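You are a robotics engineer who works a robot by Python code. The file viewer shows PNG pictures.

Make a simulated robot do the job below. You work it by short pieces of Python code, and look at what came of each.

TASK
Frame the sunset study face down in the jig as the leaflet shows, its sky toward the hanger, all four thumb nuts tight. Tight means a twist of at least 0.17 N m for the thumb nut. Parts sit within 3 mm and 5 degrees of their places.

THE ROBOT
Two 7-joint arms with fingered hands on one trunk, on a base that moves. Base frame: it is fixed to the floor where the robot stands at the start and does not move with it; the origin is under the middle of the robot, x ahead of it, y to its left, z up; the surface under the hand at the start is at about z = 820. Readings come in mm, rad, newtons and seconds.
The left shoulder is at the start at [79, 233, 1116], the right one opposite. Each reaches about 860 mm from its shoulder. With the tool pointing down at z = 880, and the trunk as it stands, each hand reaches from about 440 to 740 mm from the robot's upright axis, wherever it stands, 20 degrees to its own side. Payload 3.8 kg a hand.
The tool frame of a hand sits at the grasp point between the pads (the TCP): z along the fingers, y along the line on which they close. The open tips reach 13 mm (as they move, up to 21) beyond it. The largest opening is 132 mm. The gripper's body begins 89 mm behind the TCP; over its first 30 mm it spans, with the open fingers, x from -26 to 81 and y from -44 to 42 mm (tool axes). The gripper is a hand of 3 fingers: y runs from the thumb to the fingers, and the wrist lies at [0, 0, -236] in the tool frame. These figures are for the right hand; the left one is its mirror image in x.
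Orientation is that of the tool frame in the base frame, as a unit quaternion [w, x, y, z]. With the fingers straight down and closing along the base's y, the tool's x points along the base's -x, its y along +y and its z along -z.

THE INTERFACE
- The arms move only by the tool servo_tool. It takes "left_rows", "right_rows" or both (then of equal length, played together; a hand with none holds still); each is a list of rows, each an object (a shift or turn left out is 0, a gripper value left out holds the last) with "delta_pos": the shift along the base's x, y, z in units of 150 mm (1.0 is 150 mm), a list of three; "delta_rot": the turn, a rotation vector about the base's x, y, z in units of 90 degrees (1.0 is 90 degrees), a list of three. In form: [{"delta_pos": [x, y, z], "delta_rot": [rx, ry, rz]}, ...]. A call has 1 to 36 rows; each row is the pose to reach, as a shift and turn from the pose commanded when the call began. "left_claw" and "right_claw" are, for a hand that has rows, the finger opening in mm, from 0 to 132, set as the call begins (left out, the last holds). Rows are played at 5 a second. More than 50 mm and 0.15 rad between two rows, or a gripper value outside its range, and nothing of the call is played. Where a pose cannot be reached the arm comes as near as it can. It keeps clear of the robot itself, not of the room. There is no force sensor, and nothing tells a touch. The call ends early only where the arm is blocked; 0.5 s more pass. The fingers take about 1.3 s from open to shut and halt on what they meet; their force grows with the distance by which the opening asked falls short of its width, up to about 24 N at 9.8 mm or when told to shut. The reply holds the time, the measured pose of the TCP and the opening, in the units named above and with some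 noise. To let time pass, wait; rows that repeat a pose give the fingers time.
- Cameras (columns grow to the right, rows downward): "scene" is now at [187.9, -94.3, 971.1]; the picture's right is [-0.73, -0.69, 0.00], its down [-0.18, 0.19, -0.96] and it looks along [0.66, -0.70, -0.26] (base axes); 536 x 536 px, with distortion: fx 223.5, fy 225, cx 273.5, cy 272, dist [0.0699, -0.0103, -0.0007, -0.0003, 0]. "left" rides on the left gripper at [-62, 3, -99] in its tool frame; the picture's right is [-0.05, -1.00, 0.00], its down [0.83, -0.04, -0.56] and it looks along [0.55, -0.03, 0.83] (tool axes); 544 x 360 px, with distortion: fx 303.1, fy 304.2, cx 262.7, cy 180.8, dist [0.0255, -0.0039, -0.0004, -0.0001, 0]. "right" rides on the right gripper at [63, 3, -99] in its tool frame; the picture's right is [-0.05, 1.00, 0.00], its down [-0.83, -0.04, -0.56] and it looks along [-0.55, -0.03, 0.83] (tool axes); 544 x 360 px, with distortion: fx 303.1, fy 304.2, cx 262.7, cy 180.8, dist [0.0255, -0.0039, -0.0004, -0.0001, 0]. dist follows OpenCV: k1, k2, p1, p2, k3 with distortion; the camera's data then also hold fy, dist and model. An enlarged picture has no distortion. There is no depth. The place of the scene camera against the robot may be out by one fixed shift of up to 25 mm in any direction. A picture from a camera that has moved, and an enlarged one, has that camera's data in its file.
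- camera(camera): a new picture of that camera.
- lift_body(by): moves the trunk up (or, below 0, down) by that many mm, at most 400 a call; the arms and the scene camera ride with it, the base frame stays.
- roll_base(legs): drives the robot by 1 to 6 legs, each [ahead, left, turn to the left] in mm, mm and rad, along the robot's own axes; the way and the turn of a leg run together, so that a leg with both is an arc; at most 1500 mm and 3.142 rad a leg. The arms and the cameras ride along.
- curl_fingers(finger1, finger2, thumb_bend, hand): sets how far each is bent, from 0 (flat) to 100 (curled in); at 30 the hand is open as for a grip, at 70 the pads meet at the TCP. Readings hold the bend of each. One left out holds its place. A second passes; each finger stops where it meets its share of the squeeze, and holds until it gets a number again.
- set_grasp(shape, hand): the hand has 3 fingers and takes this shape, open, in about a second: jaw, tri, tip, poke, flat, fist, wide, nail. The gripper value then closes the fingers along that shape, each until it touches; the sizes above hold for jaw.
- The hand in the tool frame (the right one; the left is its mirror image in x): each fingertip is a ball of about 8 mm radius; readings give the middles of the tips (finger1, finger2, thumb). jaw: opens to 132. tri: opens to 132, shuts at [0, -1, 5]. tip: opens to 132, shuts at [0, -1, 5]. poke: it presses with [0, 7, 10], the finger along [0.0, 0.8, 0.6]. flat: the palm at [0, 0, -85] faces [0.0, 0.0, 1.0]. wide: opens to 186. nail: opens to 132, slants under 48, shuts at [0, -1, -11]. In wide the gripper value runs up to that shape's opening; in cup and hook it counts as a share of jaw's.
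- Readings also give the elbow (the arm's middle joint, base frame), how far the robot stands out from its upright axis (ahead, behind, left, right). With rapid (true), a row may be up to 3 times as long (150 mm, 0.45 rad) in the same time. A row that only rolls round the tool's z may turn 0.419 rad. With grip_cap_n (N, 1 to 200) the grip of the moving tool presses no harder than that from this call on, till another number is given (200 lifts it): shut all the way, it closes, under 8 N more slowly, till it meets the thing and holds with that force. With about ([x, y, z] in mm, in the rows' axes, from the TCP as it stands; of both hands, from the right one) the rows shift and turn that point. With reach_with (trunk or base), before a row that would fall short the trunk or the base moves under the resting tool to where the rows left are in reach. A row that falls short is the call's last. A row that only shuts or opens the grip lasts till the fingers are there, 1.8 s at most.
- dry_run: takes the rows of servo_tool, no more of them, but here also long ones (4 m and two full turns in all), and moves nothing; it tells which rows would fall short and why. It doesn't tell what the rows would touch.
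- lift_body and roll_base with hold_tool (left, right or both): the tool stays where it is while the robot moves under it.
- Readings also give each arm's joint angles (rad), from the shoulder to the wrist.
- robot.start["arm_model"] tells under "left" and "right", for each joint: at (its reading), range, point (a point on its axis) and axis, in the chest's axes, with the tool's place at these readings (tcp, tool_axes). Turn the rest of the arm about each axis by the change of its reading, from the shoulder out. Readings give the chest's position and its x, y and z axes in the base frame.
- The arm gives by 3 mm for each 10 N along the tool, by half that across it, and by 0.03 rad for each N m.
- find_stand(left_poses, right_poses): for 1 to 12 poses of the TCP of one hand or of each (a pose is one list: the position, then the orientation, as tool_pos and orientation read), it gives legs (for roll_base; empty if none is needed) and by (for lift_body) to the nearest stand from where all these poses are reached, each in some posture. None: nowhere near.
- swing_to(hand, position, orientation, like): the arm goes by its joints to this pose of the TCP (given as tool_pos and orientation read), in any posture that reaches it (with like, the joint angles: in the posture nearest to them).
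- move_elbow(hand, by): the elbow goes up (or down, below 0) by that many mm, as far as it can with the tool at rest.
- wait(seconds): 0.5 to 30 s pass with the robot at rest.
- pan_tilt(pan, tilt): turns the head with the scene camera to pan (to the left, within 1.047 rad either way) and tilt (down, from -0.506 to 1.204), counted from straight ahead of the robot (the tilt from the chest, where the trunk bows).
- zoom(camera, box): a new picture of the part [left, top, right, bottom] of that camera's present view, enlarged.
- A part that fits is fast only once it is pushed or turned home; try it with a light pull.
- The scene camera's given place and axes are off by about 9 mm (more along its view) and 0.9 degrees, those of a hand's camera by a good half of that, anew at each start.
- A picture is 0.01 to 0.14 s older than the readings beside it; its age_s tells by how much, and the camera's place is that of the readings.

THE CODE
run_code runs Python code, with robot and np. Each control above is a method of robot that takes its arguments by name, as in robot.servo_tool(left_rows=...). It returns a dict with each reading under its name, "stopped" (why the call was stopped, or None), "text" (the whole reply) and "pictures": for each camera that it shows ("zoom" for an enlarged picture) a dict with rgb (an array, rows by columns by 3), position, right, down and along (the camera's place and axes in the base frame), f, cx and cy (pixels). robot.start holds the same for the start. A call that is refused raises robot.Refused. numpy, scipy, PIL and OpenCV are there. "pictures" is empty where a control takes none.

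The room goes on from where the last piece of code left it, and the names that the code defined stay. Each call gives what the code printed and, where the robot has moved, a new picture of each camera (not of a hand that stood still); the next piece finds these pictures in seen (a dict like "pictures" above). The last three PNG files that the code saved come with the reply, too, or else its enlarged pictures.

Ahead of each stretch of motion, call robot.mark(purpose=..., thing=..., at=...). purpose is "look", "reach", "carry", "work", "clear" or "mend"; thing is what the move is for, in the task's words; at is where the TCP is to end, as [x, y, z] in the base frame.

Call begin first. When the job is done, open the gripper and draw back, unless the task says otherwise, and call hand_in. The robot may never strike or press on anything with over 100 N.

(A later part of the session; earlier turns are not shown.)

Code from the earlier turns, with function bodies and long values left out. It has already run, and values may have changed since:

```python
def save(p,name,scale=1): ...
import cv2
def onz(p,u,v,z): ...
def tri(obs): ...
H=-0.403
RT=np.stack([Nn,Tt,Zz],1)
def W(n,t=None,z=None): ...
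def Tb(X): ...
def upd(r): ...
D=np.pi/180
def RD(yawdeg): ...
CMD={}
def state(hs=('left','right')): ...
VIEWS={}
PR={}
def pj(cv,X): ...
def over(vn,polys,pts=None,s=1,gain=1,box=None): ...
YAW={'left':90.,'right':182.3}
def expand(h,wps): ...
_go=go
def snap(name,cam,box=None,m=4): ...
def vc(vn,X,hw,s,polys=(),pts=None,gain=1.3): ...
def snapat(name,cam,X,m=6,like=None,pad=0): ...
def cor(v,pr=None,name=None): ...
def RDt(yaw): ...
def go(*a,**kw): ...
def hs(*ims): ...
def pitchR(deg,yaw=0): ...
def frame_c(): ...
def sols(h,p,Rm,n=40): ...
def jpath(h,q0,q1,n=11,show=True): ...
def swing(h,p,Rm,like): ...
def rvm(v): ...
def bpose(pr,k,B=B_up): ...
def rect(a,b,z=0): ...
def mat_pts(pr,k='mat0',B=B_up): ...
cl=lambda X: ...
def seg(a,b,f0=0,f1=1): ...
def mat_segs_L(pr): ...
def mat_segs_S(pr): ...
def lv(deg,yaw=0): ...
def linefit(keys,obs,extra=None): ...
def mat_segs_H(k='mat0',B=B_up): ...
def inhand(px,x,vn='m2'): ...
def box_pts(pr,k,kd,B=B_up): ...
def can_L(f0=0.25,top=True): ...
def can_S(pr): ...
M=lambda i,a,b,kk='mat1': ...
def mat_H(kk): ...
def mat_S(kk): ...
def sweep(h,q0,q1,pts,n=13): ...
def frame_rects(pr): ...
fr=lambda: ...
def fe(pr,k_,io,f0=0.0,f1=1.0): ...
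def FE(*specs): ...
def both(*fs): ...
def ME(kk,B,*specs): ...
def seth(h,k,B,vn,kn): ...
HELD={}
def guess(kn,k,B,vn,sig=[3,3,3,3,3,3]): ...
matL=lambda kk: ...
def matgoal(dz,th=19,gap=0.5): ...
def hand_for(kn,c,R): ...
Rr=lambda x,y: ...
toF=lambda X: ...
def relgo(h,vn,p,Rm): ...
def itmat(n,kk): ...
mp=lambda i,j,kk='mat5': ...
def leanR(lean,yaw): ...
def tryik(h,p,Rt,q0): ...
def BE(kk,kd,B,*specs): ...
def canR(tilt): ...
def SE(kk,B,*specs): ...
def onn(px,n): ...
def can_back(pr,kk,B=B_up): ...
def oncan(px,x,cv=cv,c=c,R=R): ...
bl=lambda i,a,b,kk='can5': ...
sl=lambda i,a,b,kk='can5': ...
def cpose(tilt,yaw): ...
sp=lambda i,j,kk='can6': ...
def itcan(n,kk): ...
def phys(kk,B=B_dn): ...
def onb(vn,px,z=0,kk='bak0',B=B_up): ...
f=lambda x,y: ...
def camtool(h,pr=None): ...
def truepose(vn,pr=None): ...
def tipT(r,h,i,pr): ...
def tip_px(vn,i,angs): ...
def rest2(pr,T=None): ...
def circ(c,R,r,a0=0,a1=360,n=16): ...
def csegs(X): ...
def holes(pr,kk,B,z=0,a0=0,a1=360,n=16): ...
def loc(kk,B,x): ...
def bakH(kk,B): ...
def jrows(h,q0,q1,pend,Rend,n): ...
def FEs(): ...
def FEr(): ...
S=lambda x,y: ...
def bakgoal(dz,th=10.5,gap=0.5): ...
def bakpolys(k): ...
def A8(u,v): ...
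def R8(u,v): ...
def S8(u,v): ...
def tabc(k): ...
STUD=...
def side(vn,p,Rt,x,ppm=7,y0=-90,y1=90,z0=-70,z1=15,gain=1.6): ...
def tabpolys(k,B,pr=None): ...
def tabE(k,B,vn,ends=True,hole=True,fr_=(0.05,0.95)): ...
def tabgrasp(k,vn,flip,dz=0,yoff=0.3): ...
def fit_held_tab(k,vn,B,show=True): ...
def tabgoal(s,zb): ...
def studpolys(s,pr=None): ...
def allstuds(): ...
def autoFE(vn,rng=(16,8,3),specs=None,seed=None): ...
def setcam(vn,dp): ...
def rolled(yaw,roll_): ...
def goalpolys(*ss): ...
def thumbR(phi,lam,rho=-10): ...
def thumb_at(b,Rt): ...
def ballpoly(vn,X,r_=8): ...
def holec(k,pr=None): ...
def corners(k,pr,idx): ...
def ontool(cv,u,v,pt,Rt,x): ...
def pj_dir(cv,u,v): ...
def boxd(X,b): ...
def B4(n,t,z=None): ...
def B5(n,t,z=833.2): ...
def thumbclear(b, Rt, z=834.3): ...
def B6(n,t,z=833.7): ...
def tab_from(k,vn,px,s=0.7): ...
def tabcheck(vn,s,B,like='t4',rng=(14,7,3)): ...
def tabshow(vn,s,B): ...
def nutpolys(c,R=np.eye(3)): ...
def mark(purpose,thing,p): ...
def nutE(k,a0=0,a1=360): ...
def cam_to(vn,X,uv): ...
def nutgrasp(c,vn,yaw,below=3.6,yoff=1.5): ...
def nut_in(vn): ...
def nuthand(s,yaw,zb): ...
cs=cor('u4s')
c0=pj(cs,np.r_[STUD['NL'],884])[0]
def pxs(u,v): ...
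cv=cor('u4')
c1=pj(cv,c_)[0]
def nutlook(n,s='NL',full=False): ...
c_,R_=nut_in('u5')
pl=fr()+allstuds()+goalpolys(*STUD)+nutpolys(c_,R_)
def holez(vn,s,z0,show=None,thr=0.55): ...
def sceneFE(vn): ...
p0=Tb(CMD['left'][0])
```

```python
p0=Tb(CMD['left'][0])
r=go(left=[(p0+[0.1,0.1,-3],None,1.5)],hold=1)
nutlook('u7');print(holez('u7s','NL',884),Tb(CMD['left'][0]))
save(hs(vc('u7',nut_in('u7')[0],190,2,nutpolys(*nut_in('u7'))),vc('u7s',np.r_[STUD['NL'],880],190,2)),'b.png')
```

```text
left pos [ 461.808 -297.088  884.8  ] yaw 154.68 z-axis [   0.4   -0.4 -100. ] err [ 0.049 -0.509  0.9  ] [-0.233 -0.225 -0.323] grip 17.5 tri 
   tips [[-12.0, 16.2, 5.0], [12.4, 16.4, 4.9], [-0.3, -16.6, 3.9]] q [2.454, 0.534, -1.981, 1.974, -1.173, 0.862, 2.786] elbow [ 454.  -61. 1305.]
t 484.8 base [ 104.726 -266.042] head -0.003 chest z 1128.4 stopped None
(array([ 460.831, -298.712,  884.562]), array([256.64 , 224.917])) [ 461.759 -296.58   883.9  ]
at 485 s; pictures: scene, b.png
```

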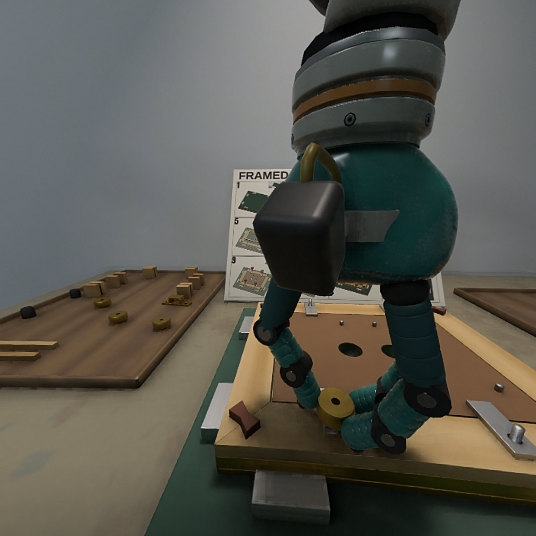

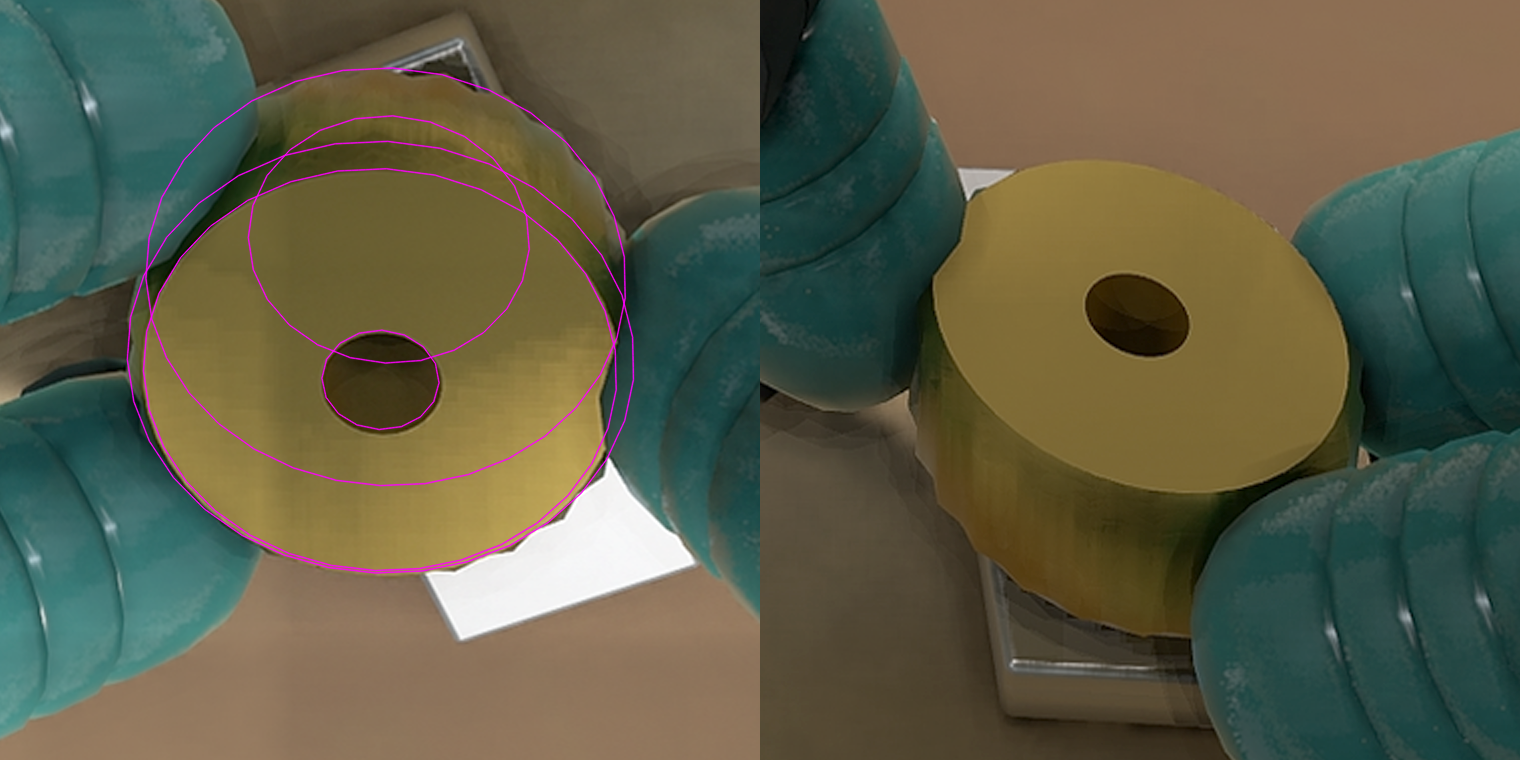

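```python
p0=Tb(CMD['left'][0])
r=go(left=[(p0+[0,-0.2,-2],None,1.5)],hold=1)
nutlook('u8');print(holez('u8s','NL',884),Tb(CMD['left'][0]))
save(hs(vc('u8',nut_in('u8')[0],190,2,nutpolys(*nut_in('u8'))),vc('u8s',np.r_[STUD['NL'],880],190,2)),'b.png')
```

```text
left pos [ 461.926 -297.364  884.3  ] yaw 154.78 z-axis [   0.6   -0.4 -100. ] err [ 0.167 -0.585  2.4  ] [-0.235 -0.34  -0.219] grip 17.6 tri 
   tips [[-12.0, 16.2, 5.0], [11.8, 16.3, 4.5], [-0.3, -16.6, 3.9]] q [2.454, 0.531, -1.981, 1.972, -1.175, 0.862, 2.787] elbow [ 454.  -60. 1305.]
t 485.7 base [ 104.818 -266.002] head -0.003 chest z 1128.4 stopped None
(array([ 460.84 , -298.683,  884.628]), array([256.609, 224.509])) [ 461.759 -296.78   881.9  ]
at 486 s; pictures: scene, b.png
```

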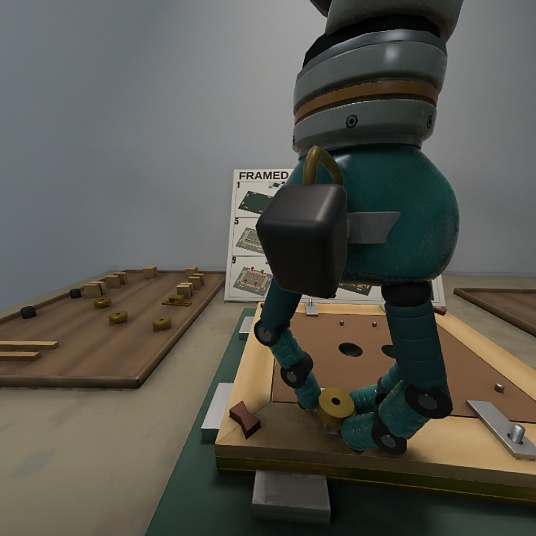

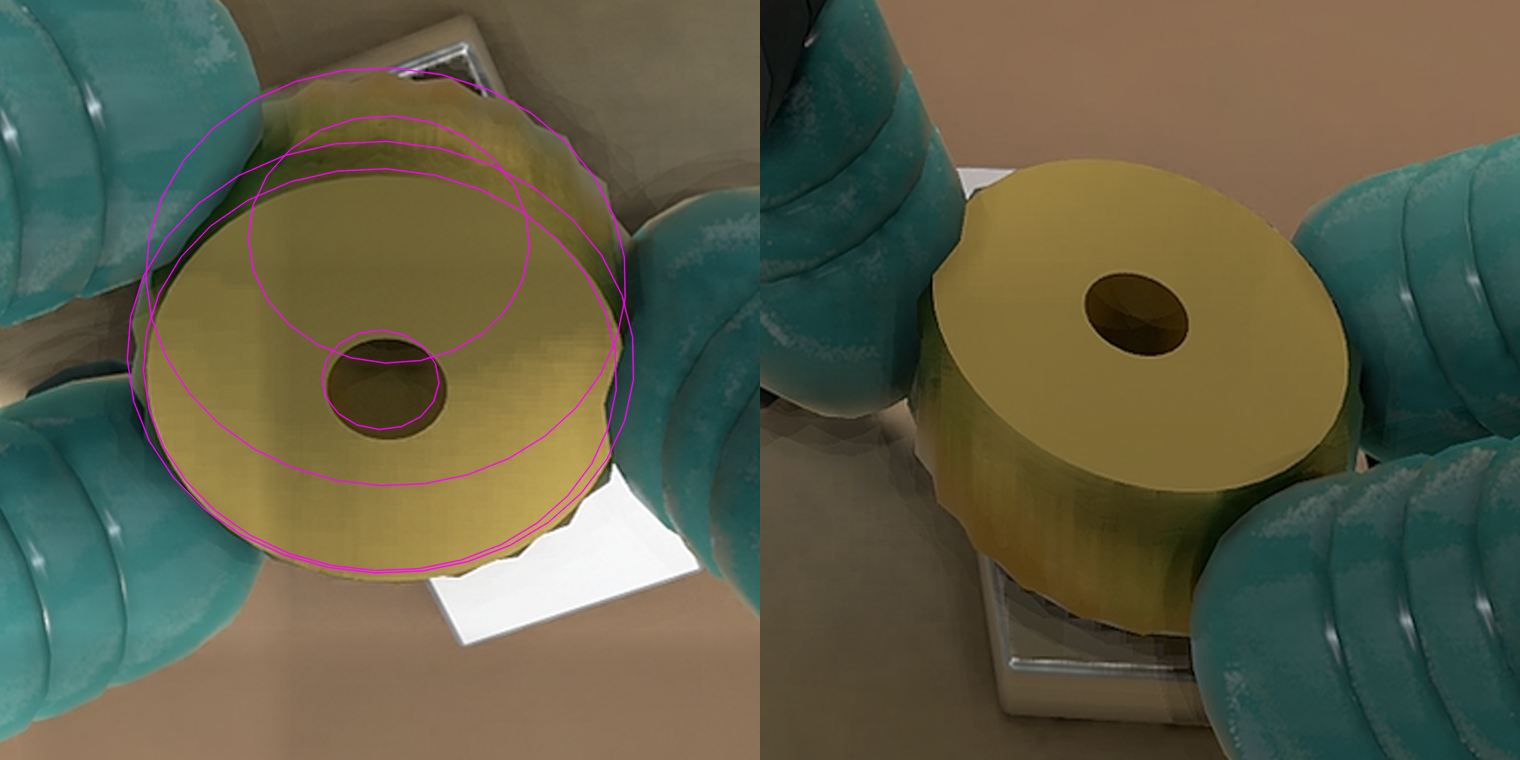

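```python
import inspect
nutlook('w0')
print(holez('w0s','NL',884.5))
state()
a=seen if False else None
from PIL import Image
Image.fromarray(cor('w0s')['rgb']).save('a.png');Image.fromarray(cor('w0')['rgb']).save('b.png')
```

```text
(array([ 460.84 , -298.683,  884.629]), array([256.613, 224.5  ]))
left pos [ 461.926 -297.364  884.3  ] yaw 154.78 z-axis [   0.6   -0.4 -100. ] err [ 0.167 -0.585  2.4  ] [-0.235 -0.34  -0.219] grip 17.6 tri 
   tips [[-12.0, 16.2, 5.0], [11.8, 16.3, 4.5], [-0.3, -16.6, 3.9]] q [2.454, 0.531, -1.981, 1.972, -1.175, 0.862, 2.787] elbow [ 454.  -60. 1305.]
right pos [ 551.018 -553.765 1000.4  ] yaw 90.09 z-axis [   0.7   -0.7 -100. ] err [ 1.018 -3.765  0.4  ] [-0.411 -0.415  0.089] grip 26.4 tip 
   tips [[12.3, 21.9, 6.6], [-12.7, 22.3, 5.4], [0.2, -22.6, 4.5]] q [1.648, 1.468, -0.981, 1.967, -1.356, 1.71, 0.92] elbow [ 347. -769. 1187.]
t 485.7 base [ 104.818 -266.002] head -0.003 chest z 1128.4 stopped None
at 486 s; pictures: a.png
```

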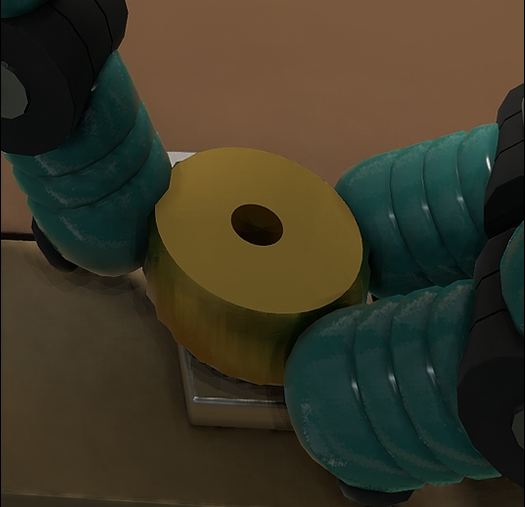

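```python
p0=Tb(CMD['left'][0]);print(p0,nuthand('NL',155,870))
HELD['nut']=(np.array([0.2,1.1,0.6]),HELD['nut'][1])
ax=p0[:2]+(RDt(155)@HELD['nut'][0])[:2];print('axis cmd',ax)
def turnwp(ax,y0,y1,z0,z1,off,step=25):
    n=max(1,int(np.ceil(abs(y1-y0)/step)));w=[]
    for k in range(1,n+1):
        y=y0+(y1-y0)*k/n;w.append((np.r_[ax-(RDt(y)@off)[:2],z0+(z1-z0)*k/n],y,10))
    return w
w=turnwp(ax,155,-25,881.9,881.9,HELD['nut'][0],step=25.7)
print(go(left=w,dry=True)['text'][:300])
mark('work','thumb nut',w[-1][0])
r=go(left=w)
nutlook('w1');print(holez('w1s','NL',884))
save(hs(cor('w0s')['rgb'],cor('w1s')['rgb']),'a.png')
```

```text
[ 461.759 -296.78   881.9  ] [ 461.159 -297.98   884.9  ]
axis cmd [ 461.475 -297.861]
26 rows; left hand would fall short: row 26 (row 26: joint 1, 3, 7 at its end (1 is at the shoulder); short by 1.0 mm and 1.745 rad; another posture of the arm reaches the last pose; with reach_with the robot looks for a place from which the rows are in reach)
left fingertips at the last pose, as now bent (base frame): [[327.0, -454.0, 877.0], [311.0, -436.0, 878.0], [294.0, -467.0, 878.0]]
left hand would fall short: row 26 (row 26: joint 1, 3, 7 at its end (1 is at the shoulder); short by 1.0 mm and 1.745 rad; another posture of the arm reaches the last pose; with reach_with the robot looks for a place from which the rows are in reach)
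left fingertips at the last pose, as now bent (b
left pos [ 461.225 -300.055  884.6  ] yaw -24.92 z-axis [   0.2   -0.4 -100. ] err [ 0.033 -1.112  2.7  ] [-0.231 -0.111  0.084] grip 18.0 tri 
   tips [[-12.0, 16.2, 5.0], [12.4, 15.2, 3.1], [-0.3, -16.6, 3.9]] q [2.19, 0.597, -1.691, 1.974, -1.393, 1.154, -0.241] elbow [ 487.  -24. 1238.]
t 491.2 base [ 104.818 -266.002] head -0.003 chest z 1127.8 stopped None
(array([ 460.932, -298.324,  884.754]), array([253.265, 222.757]))
at 491 s; pictures: scene, left, a.png
```

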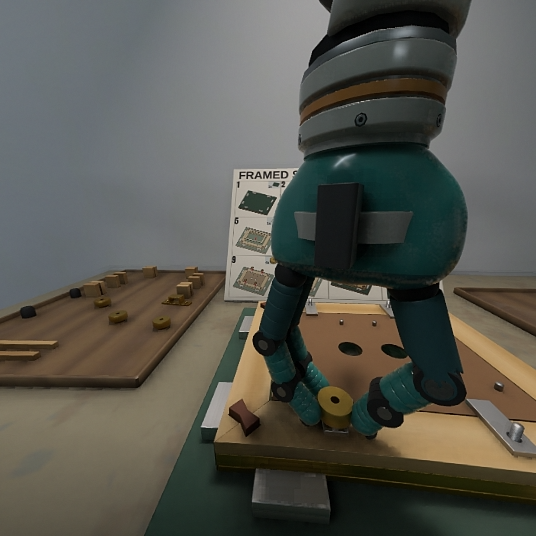

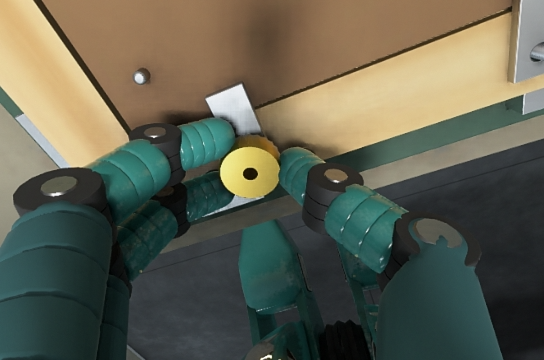

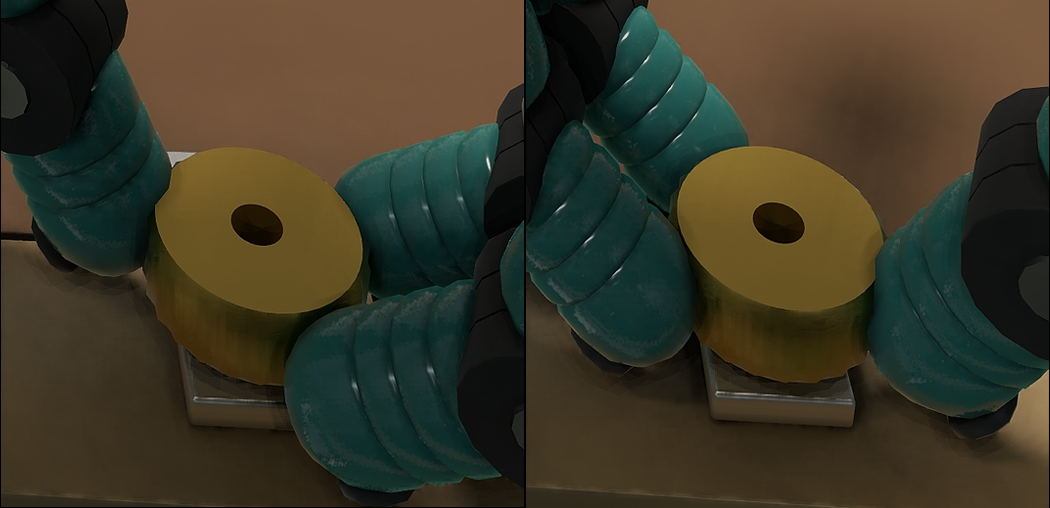

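```python
z1=robot.zoom(camera='scene',box=[465,390,536,461])['pictures']['zoom']
z2=robot.zoom(camera='scene',box=[220,240,300,320])['pictures']['zoom']
z3=robot.zoom(camera='left',box=[454,10,544,70])['pictures']['zoom']
save(hs(z1['rgb'],z2['rgb']),'a.png');save(z3,'b.png')
print([k for k in VIEWS.keys()] if 'VIEWS' in globals() else [k for k in PR if k.startswith('v_')])
```

```text
['R1', 'S1', 'L1', 'R2', 'L2', 'S2', 'R3', 'S3', 'S4', 'R4', 'S5', 'R0', 'S0', 'R0z', 'S6', 'R6', 'L6', 'S7', 'L7', 'R8', 'R9', 'S10', 'R10', 'L10', 'S11', 'L11', 'R12', 'S13', 'R13', 'L13', 'S14', 'L14', 'R15', 'S16', 'R16', 'L16', 'S17', 'L17', 'LcFL', 'ScFL', 'LcFR', 'ScFR', 'LcNL', 'ScNL', 'LcNR', 'ScNR', 'R17', 'S17b', 'L18', 'S18', 'R19', 'R20', 'R21', 'L21', 'Lk21', 'S21', 'Sk21', 'R22', 'L22', 'Lk22', 'S22', 'Sk22', 'R23', 'L23', 'Lk23', 'S23', 'Sk23', 'Sk24', 'R24', 'L24', 'Lk24', 'S24', 'R25', 'L25', 'Lk25', 'S25', 'Sk25', 'Rk', 'Rg', 'Sg', 'St', 'R30', 'R31', 'L31', 'Lk31', 'S31', 'Sk31', 'R32', 'L32', 'Lk32', 'S32', 'Sk32', 'R33', 'L33', 'Lk33', 'S33', 'Sk33', 'R34', 'L34', 'Lk34', 'S34', 'Sk34', 'L35', 'S35', 'R36', 'L36', 'Lk36', 'S36', 'Sk36', 'R37', 'L37', 'Lk37', 'S37', 'Sk37', 'R38', 'L38', 'Lk38', 'S38', 'Sk38', 'R39', 'L39', 'Lk39', 'S39', 'Sk39', 'Sx', 'R40', 'L40', 'Lk40', 'S40', 'Sk40', 'R41', 'L41', 'Lk41', 'S41', 'Sk41', 'R42', 'L42', 'Lk42', 'S42', 'Sk42', 'R43', 'L43', 'Lk43', 'S43', 'Sk43', 'R44', 'L44', 'Lk44', 'S44', 'Sk44', 'S45', 'Sleaf', 'L46', 'S46', 'S46f', 'm0', 'm0s', 'm1', 'm1s', 'm2', 'm2s', 'm3', 'm3s', 'm4', 'm4s', 'm5', 'm6', 'm6s', 'm6r', 'm7', 'm7s', 'm7r', 'm8', 'm9', 'm9s', 'm9r', 'm10', 'm10s', 'm10r', 'm11', 'm11s', 'm11r', 'm12', 'm12s', 'm12r', 'm13', 'm13s', 'm13r', 'c0', 'c0s', 'c1', 'c2', 'c2s', 'c3', 'c3s', 'c3r', 'c4', 'c4s', 'c4r',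 'c5', 'c5s', 'c5r', 'c6', 'c6s', 'c6r', 'c7', 'c7s', 'c7r', 'c8', 'c8s', 'c8r', 'c9', 'c9s', 'c9r', 'c10', 'c10s', 'c10r', 'b0s', 'b1', 'b1s', 'b2', 'b2s', 'b3', 'b3s', 'b4', 'b4s', 'b5', 'b5s', 'b5r', 'b6', 'b6s', 'b6r', 'b7r', 'b7s', 'b8s', 'b8', 'b8r', 'n0s', 'n1s', 'n1', 'leaf2', 't1', 't1b', 't1c', 't2', 't2s', 't2r', 't3', 't3s', 't4', 't5', 't6', 't7', 't7s', 't8', 't8s', 't9', 't10', 't11', 't12', 't13', 't14', 't15', 't15s', 't16', 't16s', 't17', 't17s', 't18', 't18s', 't19', 't19s', 't20', 't21', 't22', 't23', 't24', 't24z', 't25', 't25s', 't26', 't26s', 't27', 't27s', 't28', 't29', 't30', 't31', 't32', 't33', 't33s', 't33s2', 't34', 't35', 't36', 't37', 't38', 't39', 't39s', 't40', 't41', 't42', 't42s', 'nAs', 'u1', 'u1s', 'u2', 'u3', 'u3s', 'u4', 'u4s', 'u5', 'u5s', 'u6', 'u6s', 'u7', 'u7s', 'u8', 'u8s', 'w0', 'w0s', 'w1', 'w1s']
at 491 s; pictures: a.png, b.png
```

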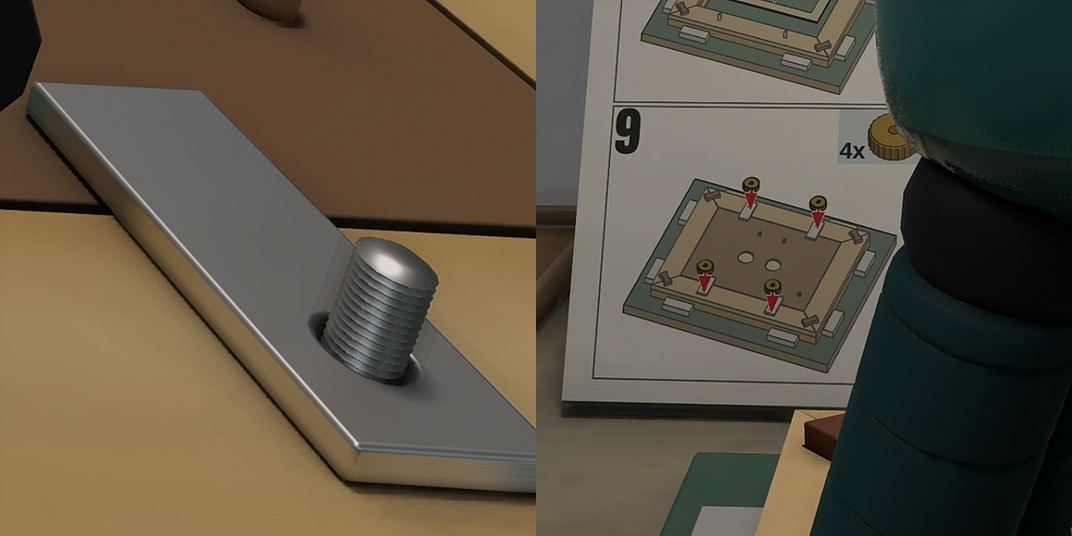

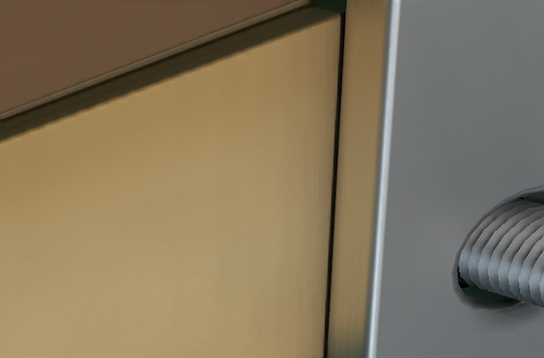

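```python
for n in ['w0s','w1s']:
    c=cor(n);print(n,c['position'],c['along'],c['f'],c['cx'],c['cy'],c['rgb'].shape)
def gam(im,g=0.55): return (255*(im/255.)**g).astype(np.uint8)
a=gam(cor('w0s')['rgb'])[130:,60:440];b=gam(cor('w1s')['rgb'])[130:,60:440]
save(hs(a,b),'a.png',1.9)
for n in ['w0s','w1s']:
    g=cor(n)['rgb'].astype(float).mean(2)
    for x in (20,100,200):
        prof=g[440:,x-8:x+8].mean(1);d=np.diff(cv2.GaussianBlur(prof[:,None],(1,5),1)[:,0]);print(n,x,440+np.argmax(d),d.max().round(2),440+np.argmin(d),d.min().round(2))
```

```text
w0s [ 336.32  -265.04  1012.345] [ 0.955  0.06  -0.291] 1341.0 -108.15612397970871 -527.4915822997677 (507, 525, 3)
w1s [ 336.308 -265.265 1011.544] [ 0.955  0.06  -0.291] 1341.0 -106.82041508315957 -521.550084887606 (508, 525, 3)
w0s 20 489 1.19 494 -5.41
w0s 100 494 0.64 499 -3.65
w0s 200 504 2.85 485 -0.1
w1s 20 483 2.64 487 -7.26
w1s 100 490 2.58 493 -6.98
w1s 200 497 3.5 500 -6.13
at 491 s; pictures: a.png
```

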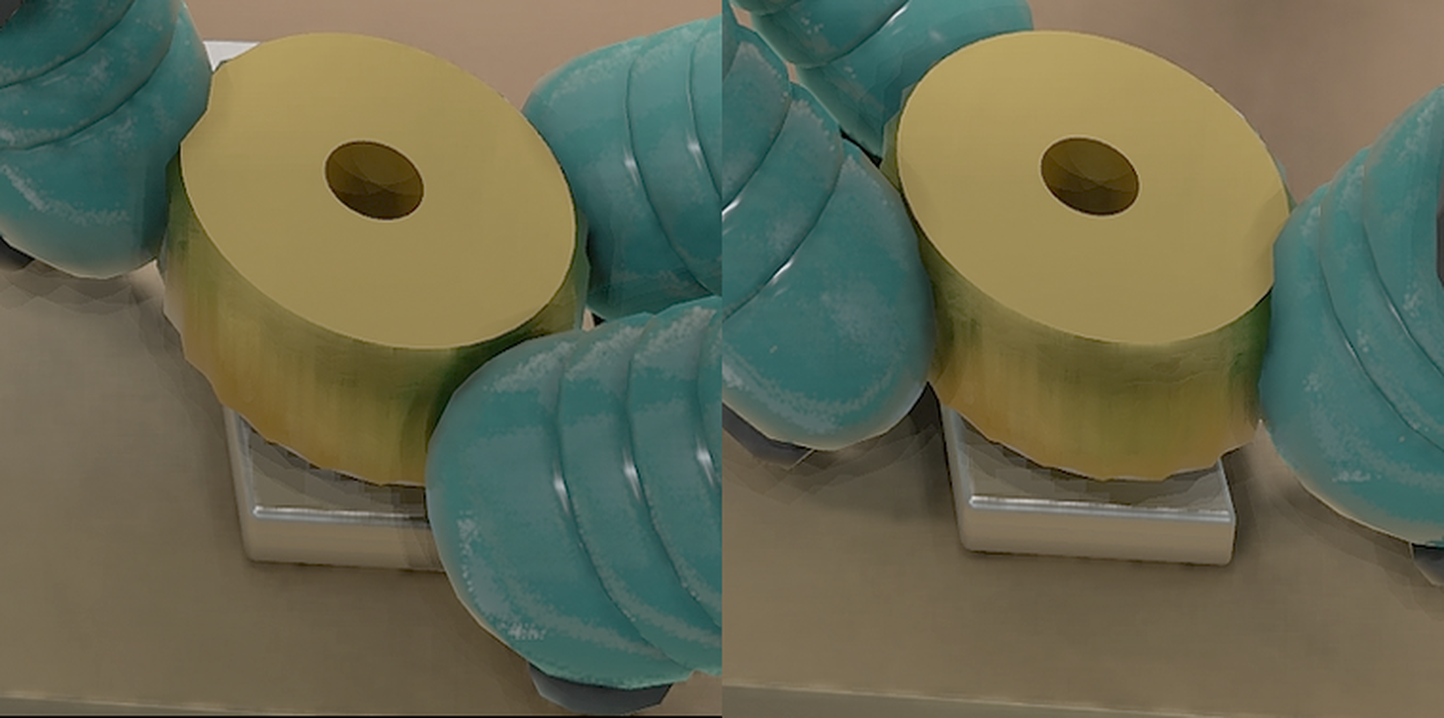

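```python
def twrows(ax,y0,y1,z0,z1,off,rate=0.40,hold=0,pre=0):
    """rows that roll the left hand about the vertical axis ax (table coords) from the commanded pose"""
    p0,R0=CMD['left'];n=max(1,int(np.ceil(abs(y1-y0)*D/rate)));rows=[]
    for k in [0]*pre+list(range(1,n+1))+[n]*hold:
        y=y0+(y1-y0)*k/n;p=W(*np.r_[ax-(RDt(y)@off)[:2],z0+(z1-z0)*k/n])
        rows.append({'delta_pos':[float(x) for x in (p-p0)/150],'delta_rot':[0,0,float((y-y0)/90)]})
    return rows,(p,RD(y1+H/D) if False else RT@RDt(y1) if False else None,y1)
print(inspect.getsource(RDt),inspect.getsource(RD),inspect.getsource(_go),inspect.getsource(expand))
rows,_=twrows(ax,-25,-175,881.9,881.9,HELD['nut'][0])
print(robot.dry_run(left_rows=rows)['text'])
```

```text
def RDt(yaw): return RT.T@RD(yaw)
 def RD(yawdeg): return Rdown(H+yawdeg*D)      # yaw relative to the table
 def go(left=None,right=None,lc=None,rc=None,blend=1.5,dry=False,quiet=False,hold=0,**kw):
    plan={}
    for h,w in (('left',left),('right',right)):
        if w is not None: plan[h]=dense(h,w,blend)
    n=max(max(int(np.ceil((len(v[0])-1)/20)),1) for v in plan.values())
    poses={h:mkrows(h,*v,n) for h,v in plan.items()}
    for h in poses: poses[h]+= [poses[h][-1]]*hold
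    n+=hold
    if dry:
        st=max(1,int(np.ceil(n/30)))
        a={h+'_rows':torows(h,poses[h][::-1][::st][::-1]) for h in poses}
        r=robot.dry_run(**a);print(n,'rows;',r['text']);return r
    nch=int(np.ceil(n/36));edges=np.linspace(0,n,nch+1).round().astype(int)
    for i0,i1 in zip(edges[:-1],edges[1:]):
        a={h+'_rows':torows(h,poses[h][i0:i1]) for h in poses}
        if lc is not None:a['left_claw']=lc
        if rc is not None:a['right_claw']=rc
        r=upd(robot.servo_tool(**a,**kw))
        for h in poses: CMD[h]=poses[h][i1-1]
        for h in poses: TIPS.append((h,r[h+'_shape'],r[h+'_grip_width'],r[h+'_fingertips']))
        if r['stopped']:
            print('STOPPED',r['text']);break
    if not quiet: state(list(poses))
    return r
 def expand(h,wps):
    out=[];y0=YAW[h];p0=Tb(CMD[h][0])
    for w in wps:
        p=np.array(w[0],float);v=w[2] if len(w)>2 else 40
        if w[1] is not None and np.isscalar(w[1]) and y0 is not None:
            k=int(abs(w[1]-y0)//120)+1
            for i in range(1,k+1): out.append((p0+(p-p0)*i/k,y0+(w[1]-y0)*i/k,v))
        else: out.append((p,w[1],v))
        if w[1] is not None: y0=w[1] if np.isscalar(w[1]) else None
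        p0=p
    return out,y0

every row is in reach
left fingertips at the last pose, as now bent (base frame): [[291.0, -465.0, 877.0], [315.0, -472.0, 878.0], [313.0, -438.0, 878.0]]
at 491 s; pictures: scene
```

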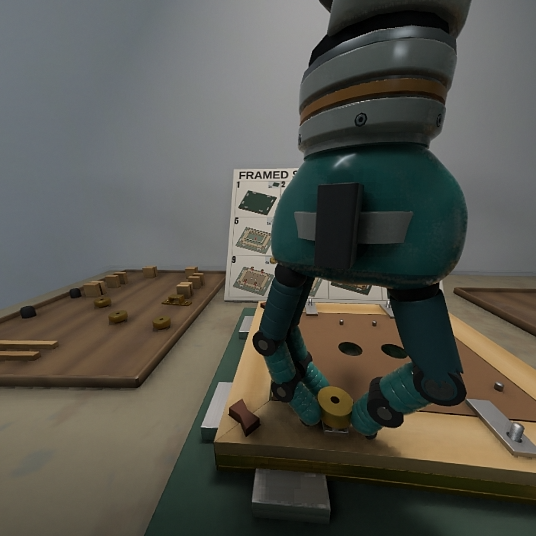

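```python
def twist(ax,y1,z1=None,off=None,rate=0.40,hold=0,pre=0,lc=None,quiet=False,**kw):
    off=HELD['nut'][0] if off is None else off
    y0=YAW['left'];z0=CMD['left'][0][2];z1=z0 if z1 is None else z1
    rows,(p,_,_)=twrows(ax,y0,y1,z0,z1,np.array(off,float),rate,hold,pre)
    if lc is not None: kw['left_claw']=lc
    r=upd(robot.servo_tool(left_rows=rows,**kw))
    CMD['left']=(p,RD(y1));YAW['left']=y1
    if r['stopped'] or 'short' in r['text']: print('!!!',r['text'])
    if not quiet: state(['left'])
    return r
try:
    r=twist(ax,-175)
except robot.Refused as e:
    print('refused',e)
nutlook('w2');print(holez('w2s','NL',884))
save(hs(cor('w1s')['rgb'],cor('w2s')['rgb']),'a.png')
```

```text
left pos [ 461.14  -296.286  882.7  ] yaw -174.97 z-axis [   0.1    0.2 -100. ] err [-0.04   0.496  0.8  ] [ 0.139 -0.083  0.032] grip 17.7 tri 
   tips [[-12.4, 14.7, 5.2], [12.4, 15.2, 3.1], [-0.3, -16.6, 3.9]] q [2.059, 0.604, -1.574, 1.97, -1.471, 1.278, -2.848] elbow [ 491.  -12. 1204.]
t 493.0 base [ 104.818 -266.002] head -0.003 chest z 1130.4 stopped None
(array([ 460.901, -298.454,  884.517]), array([254.081, 224.401]))
at 493 s; pictures: scene, left, a.png
```

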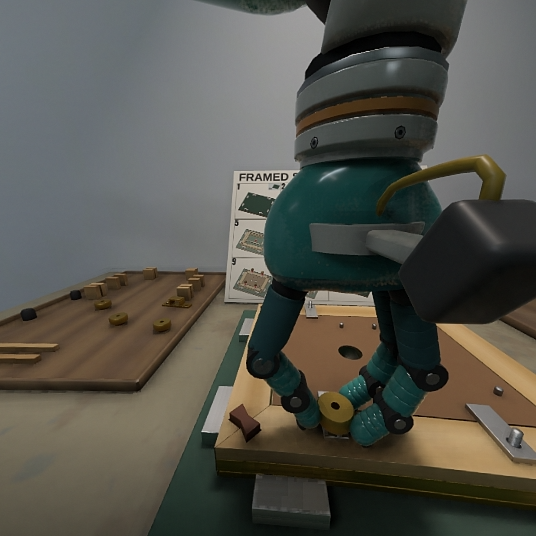

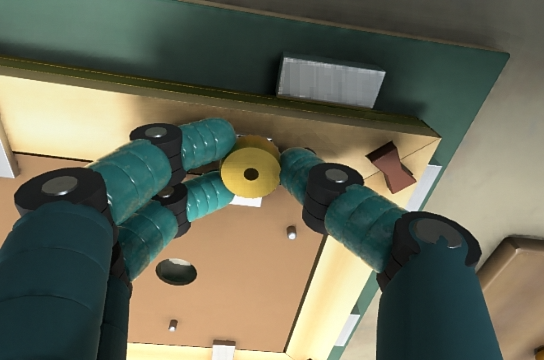

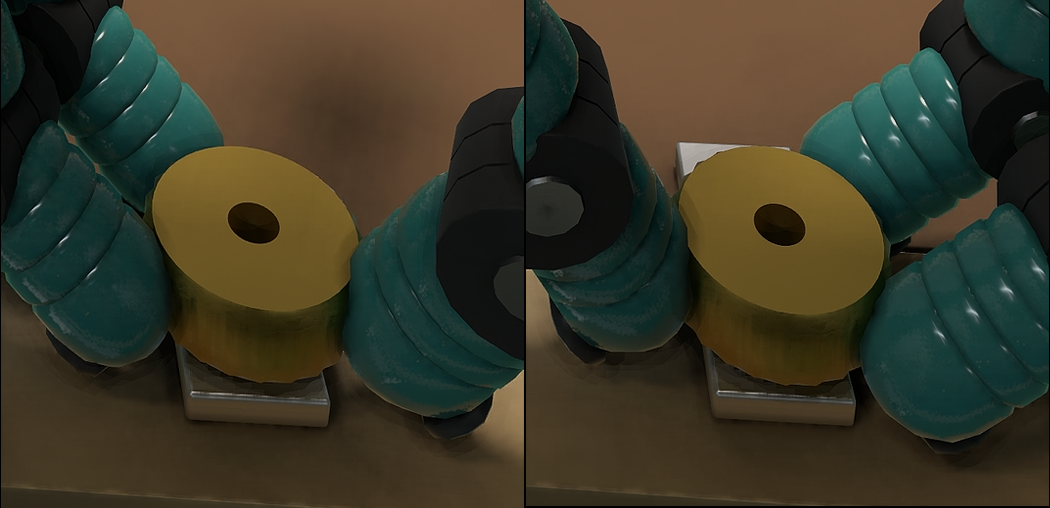

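```python
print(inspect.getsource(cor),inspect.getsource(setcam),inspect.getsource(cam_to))
def edgeY(vn,x,y0,y1,sign=-1,w=10):
    g=cor(vn)['rgb'].astype(float).mean(2);prof=g[y0:y1,x-w:x+w].mean(1);d=sign*np.diff(cv2.GaussianBlur(prof[:,None],(1,5),1)[:,0]);i=int(np.argmax(d[1:-1]))+1
    return y0+i+0.5+0.5*(d[i-1]-d[i+1])/(d[i-1]-2*d[i]+d[i+1])
for n in ['w0s','w1s','w2s']:
    cv=cor(n);y=edgeY(n,60,470,506);X=onz(cv,60,y,863.9);Y,uv=holez(n,'NL',884)
    # camera height error that would bring the edge to n=441.5
    C=cv['position'];k=(C[2]-863.9)/(X[0]-C[0]);dz=(441.5-X[0])*k
    print(n,round(y,2),X,Y,'dz',dz.round(2),'top',(Y[2]+dz).round(2))
```

```text
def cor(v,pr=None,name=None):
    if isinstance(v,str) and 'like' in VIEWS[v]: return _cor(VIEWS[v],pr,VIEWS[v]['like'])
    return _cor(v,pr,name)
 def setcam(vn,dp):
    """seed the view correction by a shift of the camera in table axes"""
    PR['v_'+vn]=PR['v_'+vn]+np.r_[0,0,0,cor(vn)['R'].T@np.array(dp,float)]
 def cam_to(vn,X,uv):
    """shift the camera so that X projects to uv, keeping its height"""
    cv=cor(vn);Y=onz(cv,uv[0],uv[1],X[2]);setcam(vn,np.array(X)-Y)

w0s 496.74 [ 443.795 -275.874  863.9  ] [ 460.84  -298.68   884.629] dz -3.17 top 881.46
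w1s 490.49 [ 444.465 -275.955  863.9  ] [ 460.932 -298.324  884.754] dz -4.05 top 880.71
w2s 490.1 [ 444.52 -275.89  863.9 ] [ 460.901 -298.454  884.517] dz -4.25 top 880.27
at 493 s; pictures: none, as the robot has not moved
```

```python
def twrows(ax,y0,y1,z0,z1,off,rate=0.40,hold=0,pre=0,bump=0):
    p0,R0=CMD['left'];n=max(1,int(np.ceil(abs(y1-y0)*D/rate)));rows=[]
    a0=Tb(p0)[:2]+(RDt(y0)@off)[:2]
    for k in [0]*pre+list(range(1,n+1))+[n]*hold:
        s=k/n;y=y0+(y1-y0)*s;a=a0+(ax-a0)*min(1,s*2)
        p=W(*np.r_[a-(RDt(y)@off)[:2],z0+(z1-z0)*s+bump*min(1,4*s,4*(1-s))])
        rows.append({'delta_pos':[float(x) for x in (p-p0)/150] if k else [0,0,0],'delta_rot':[0,0,float((y-y0)/90)]})
    return rows,(p,None,y1)
def twist(ax,y1,z1=None,off=None,rate=0.40,hold=0,pre=0,lc=None,quiet=False,bump=0,dry=False,**kw):
    off=HELD['nut'][0] if off is None else off
    y0=YAW['left'];z0=CMD['left'][0][2];z1=z0 if z1 is None else z1
    rows,(p,_,_)=twrows(np.array(ax,float),y0,y1,z0,z1,np.array(off,float),rate,hold,pre,bump)
    if dry: print(robot.dry_run(left_rows=rows)['text'][:260]);return
    if lc is not None: kw['left_claw']=lc
    r=upd(robot.servo_tool(left_rows=rows,**kw))
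    CMD['left']=(p,RD(y1));YAW['left']=y1
    if r['stopped'] or 'short' in r['text']: print('!!!',r['text'])
    if not quiet: state(['left'])
    return r
ax=np.array([461.3,-298.2])
twist(ax,158,883.8,pre=1,bump=2,dry=True)
mark('work','thumb nut',np.r_[ax,883.8])
try:
    r=twist(ax,158,883.8,pre=1,lc=28,bump=2)
    nutlook('w3');print(holez('w3s','NL',884));n='w3s'
    def ntop(n):
        cv=cor(n);y=edgeY(n,60,465,506);X=onz(cv,60,y,863.9);Y,uv=holez(n,'NL',883);C=cv['position'];k=(C[2]-863.9)/(X[0]-C[0]);return round(Y[2]+(443.8-X[0])*k,2)
    print(ntop(n));save(hs(cor('w2s')['rgb'],cor('w3s')['rgb']),'a.png')
except robot.Refused as e:
    print('refused',e)
```

```text
every row is in reach
left fingertips at the last pose, as now bent (base frame): [[289.0, -456.0, 879.0], [306.0, -473.0, 880.0], [320.0, -442.0, 880.0]]
left pos [ 463.649 -295.542  884.5  ] yaw 158.06 z-axis [   0.    0. -100.] err [2.123 1.563 0.7  ] [0.    0.    0.062] grip 28.0 tri 
   tips [[-12.7, 22.2, 5.2], [11.4, 22.2, 5.2], [0.3, -23.7, 4.3]] q [2.435, 0.513, -1.99, 1.957, -1.171, 0.857, 2.834] elbow [ 451.  -64. 1309.]
t 497.4 base [ 104.818 -266.002] head -0.003 chest z 1133.3 stopped None
(array([ 460.918, -298.391,  884.695]), array([253.41 , 222.689]))
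883.46
at 497 s; pictures: scene, left, a.png
```

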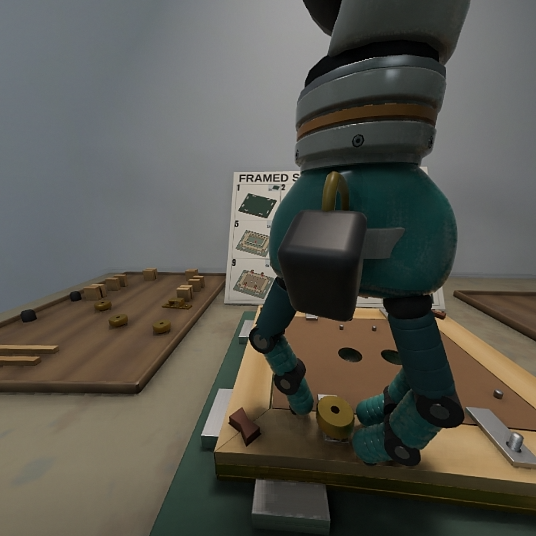

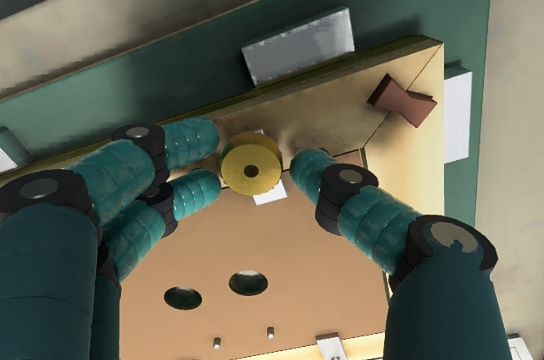

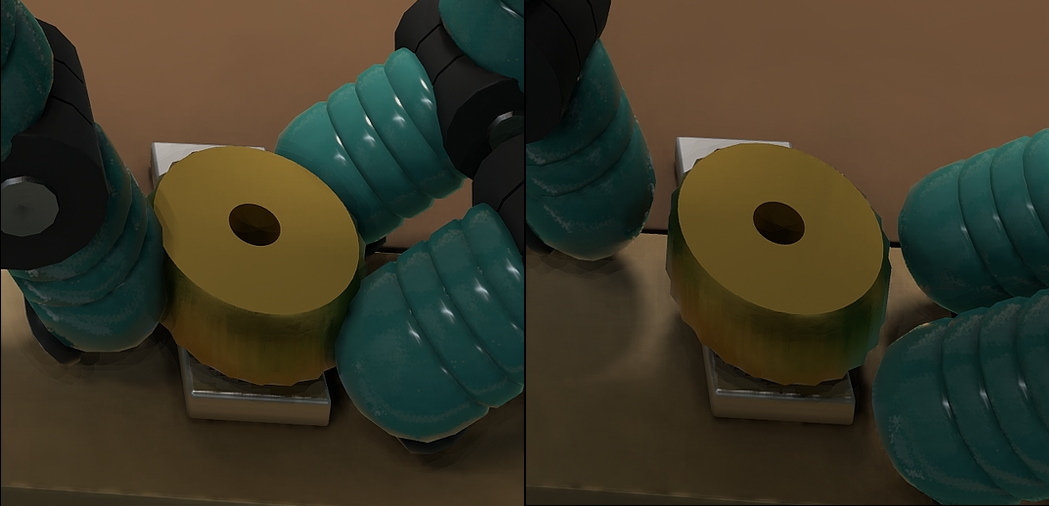

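```python
r=twist(ax,-176,882.8,pre=1,lc=0,grip_cap_n=10)
nutlook('w4');print(ntop('w4s'));save(hs(cor('w3s')['rgb'],cor('w4s')['rgb']),'a.png')
```

```text
left pos [ 460.665 -297.467  882.3  ] yaw -176.14 z-axis [   0.5   -0.5 -100. ] err [-0.359 -0.35  -0.5  ] [-0.281 -0.303 -0.136] grip 18.0 tri 
   tips [[-11.6, 15.6, 5.2], [11.6, 15.2, 5.5], [0.5, -16.7, 4.9]] q [2.063, 0.611, -1.56, 1.981, -1.473, 1.286, -2.862] elbow [ 490.   -7. 1198.]
t 501.9 base [ 104.818 -266.002] head -0.003 chest z 1127.4 stopped None
883.35
at 502 s; pictures: scene, left, a.png
```

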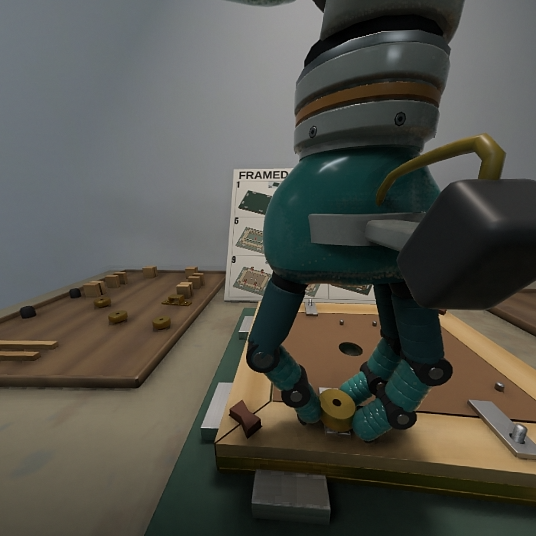

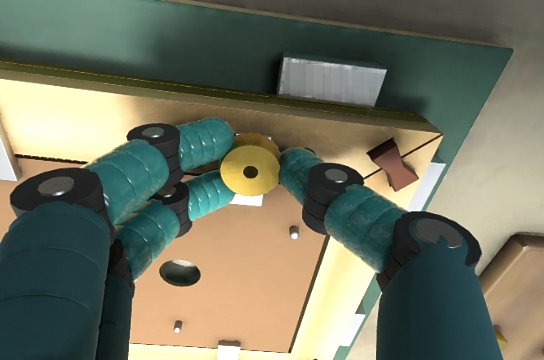

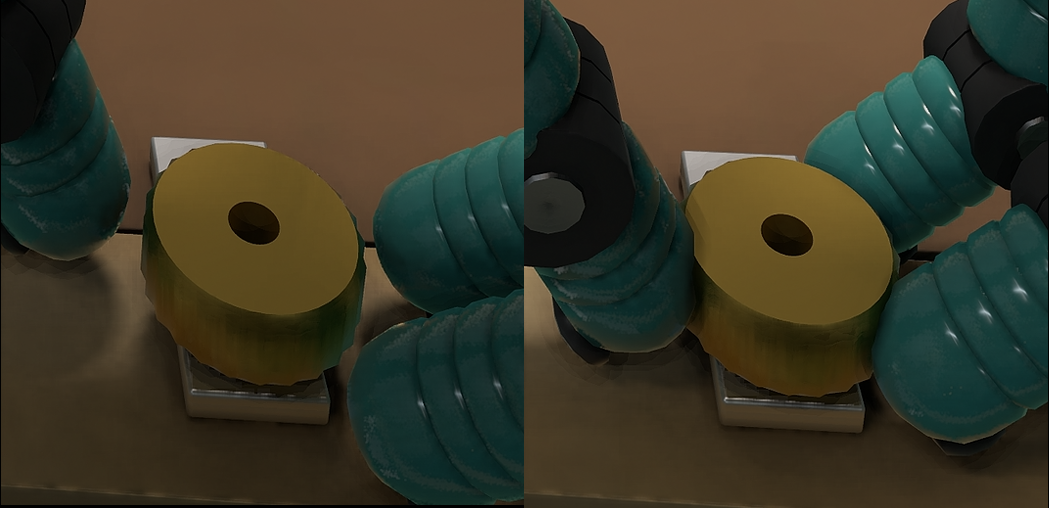

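```python
for i in range(3):
    c=robot.camera(camera='left');p=c['pictures']['left'];print(Tb(p['position']),np.round(p['right'],4),[k for k in c.keys()][:8])
snapat('w4c','scene',[np.r_[455,-255,865],np.r_[440,-320,850]],m=5,pad=20);PR['v_w4c']=PR['v_u4s'].copy()
save(gam(cor('w4c')['rgb'],0.7),'a.png')
c=cor('w4');print(c['rgb'].shape)
save(hs(cor('w2')['rgb'][150:900,700:1900]),'b.png',0.8);save(hs(cor('w4')['rgb'][150:900,700:1900]),'c.png',0.8)
```

```text
[ 398.085 -303.927  983.1  ] [ 0.281  0.96  -0.003] ['stopped', 'text', 'taken', 'pictures']
[ 398.085 -303.927  983.1  ] [ 0.281  0.96  -0.003] ['stopped', 'text', 'taken', 'pictures']
[ 398.085 -303.927  983.1  ] [ 0.281  0.96  -0.003] ['stopped', 'text', 'taken', 'pictures']
(1423, 2139, 3)
at 502 s; pictures: a.png, b.png, c.png
```

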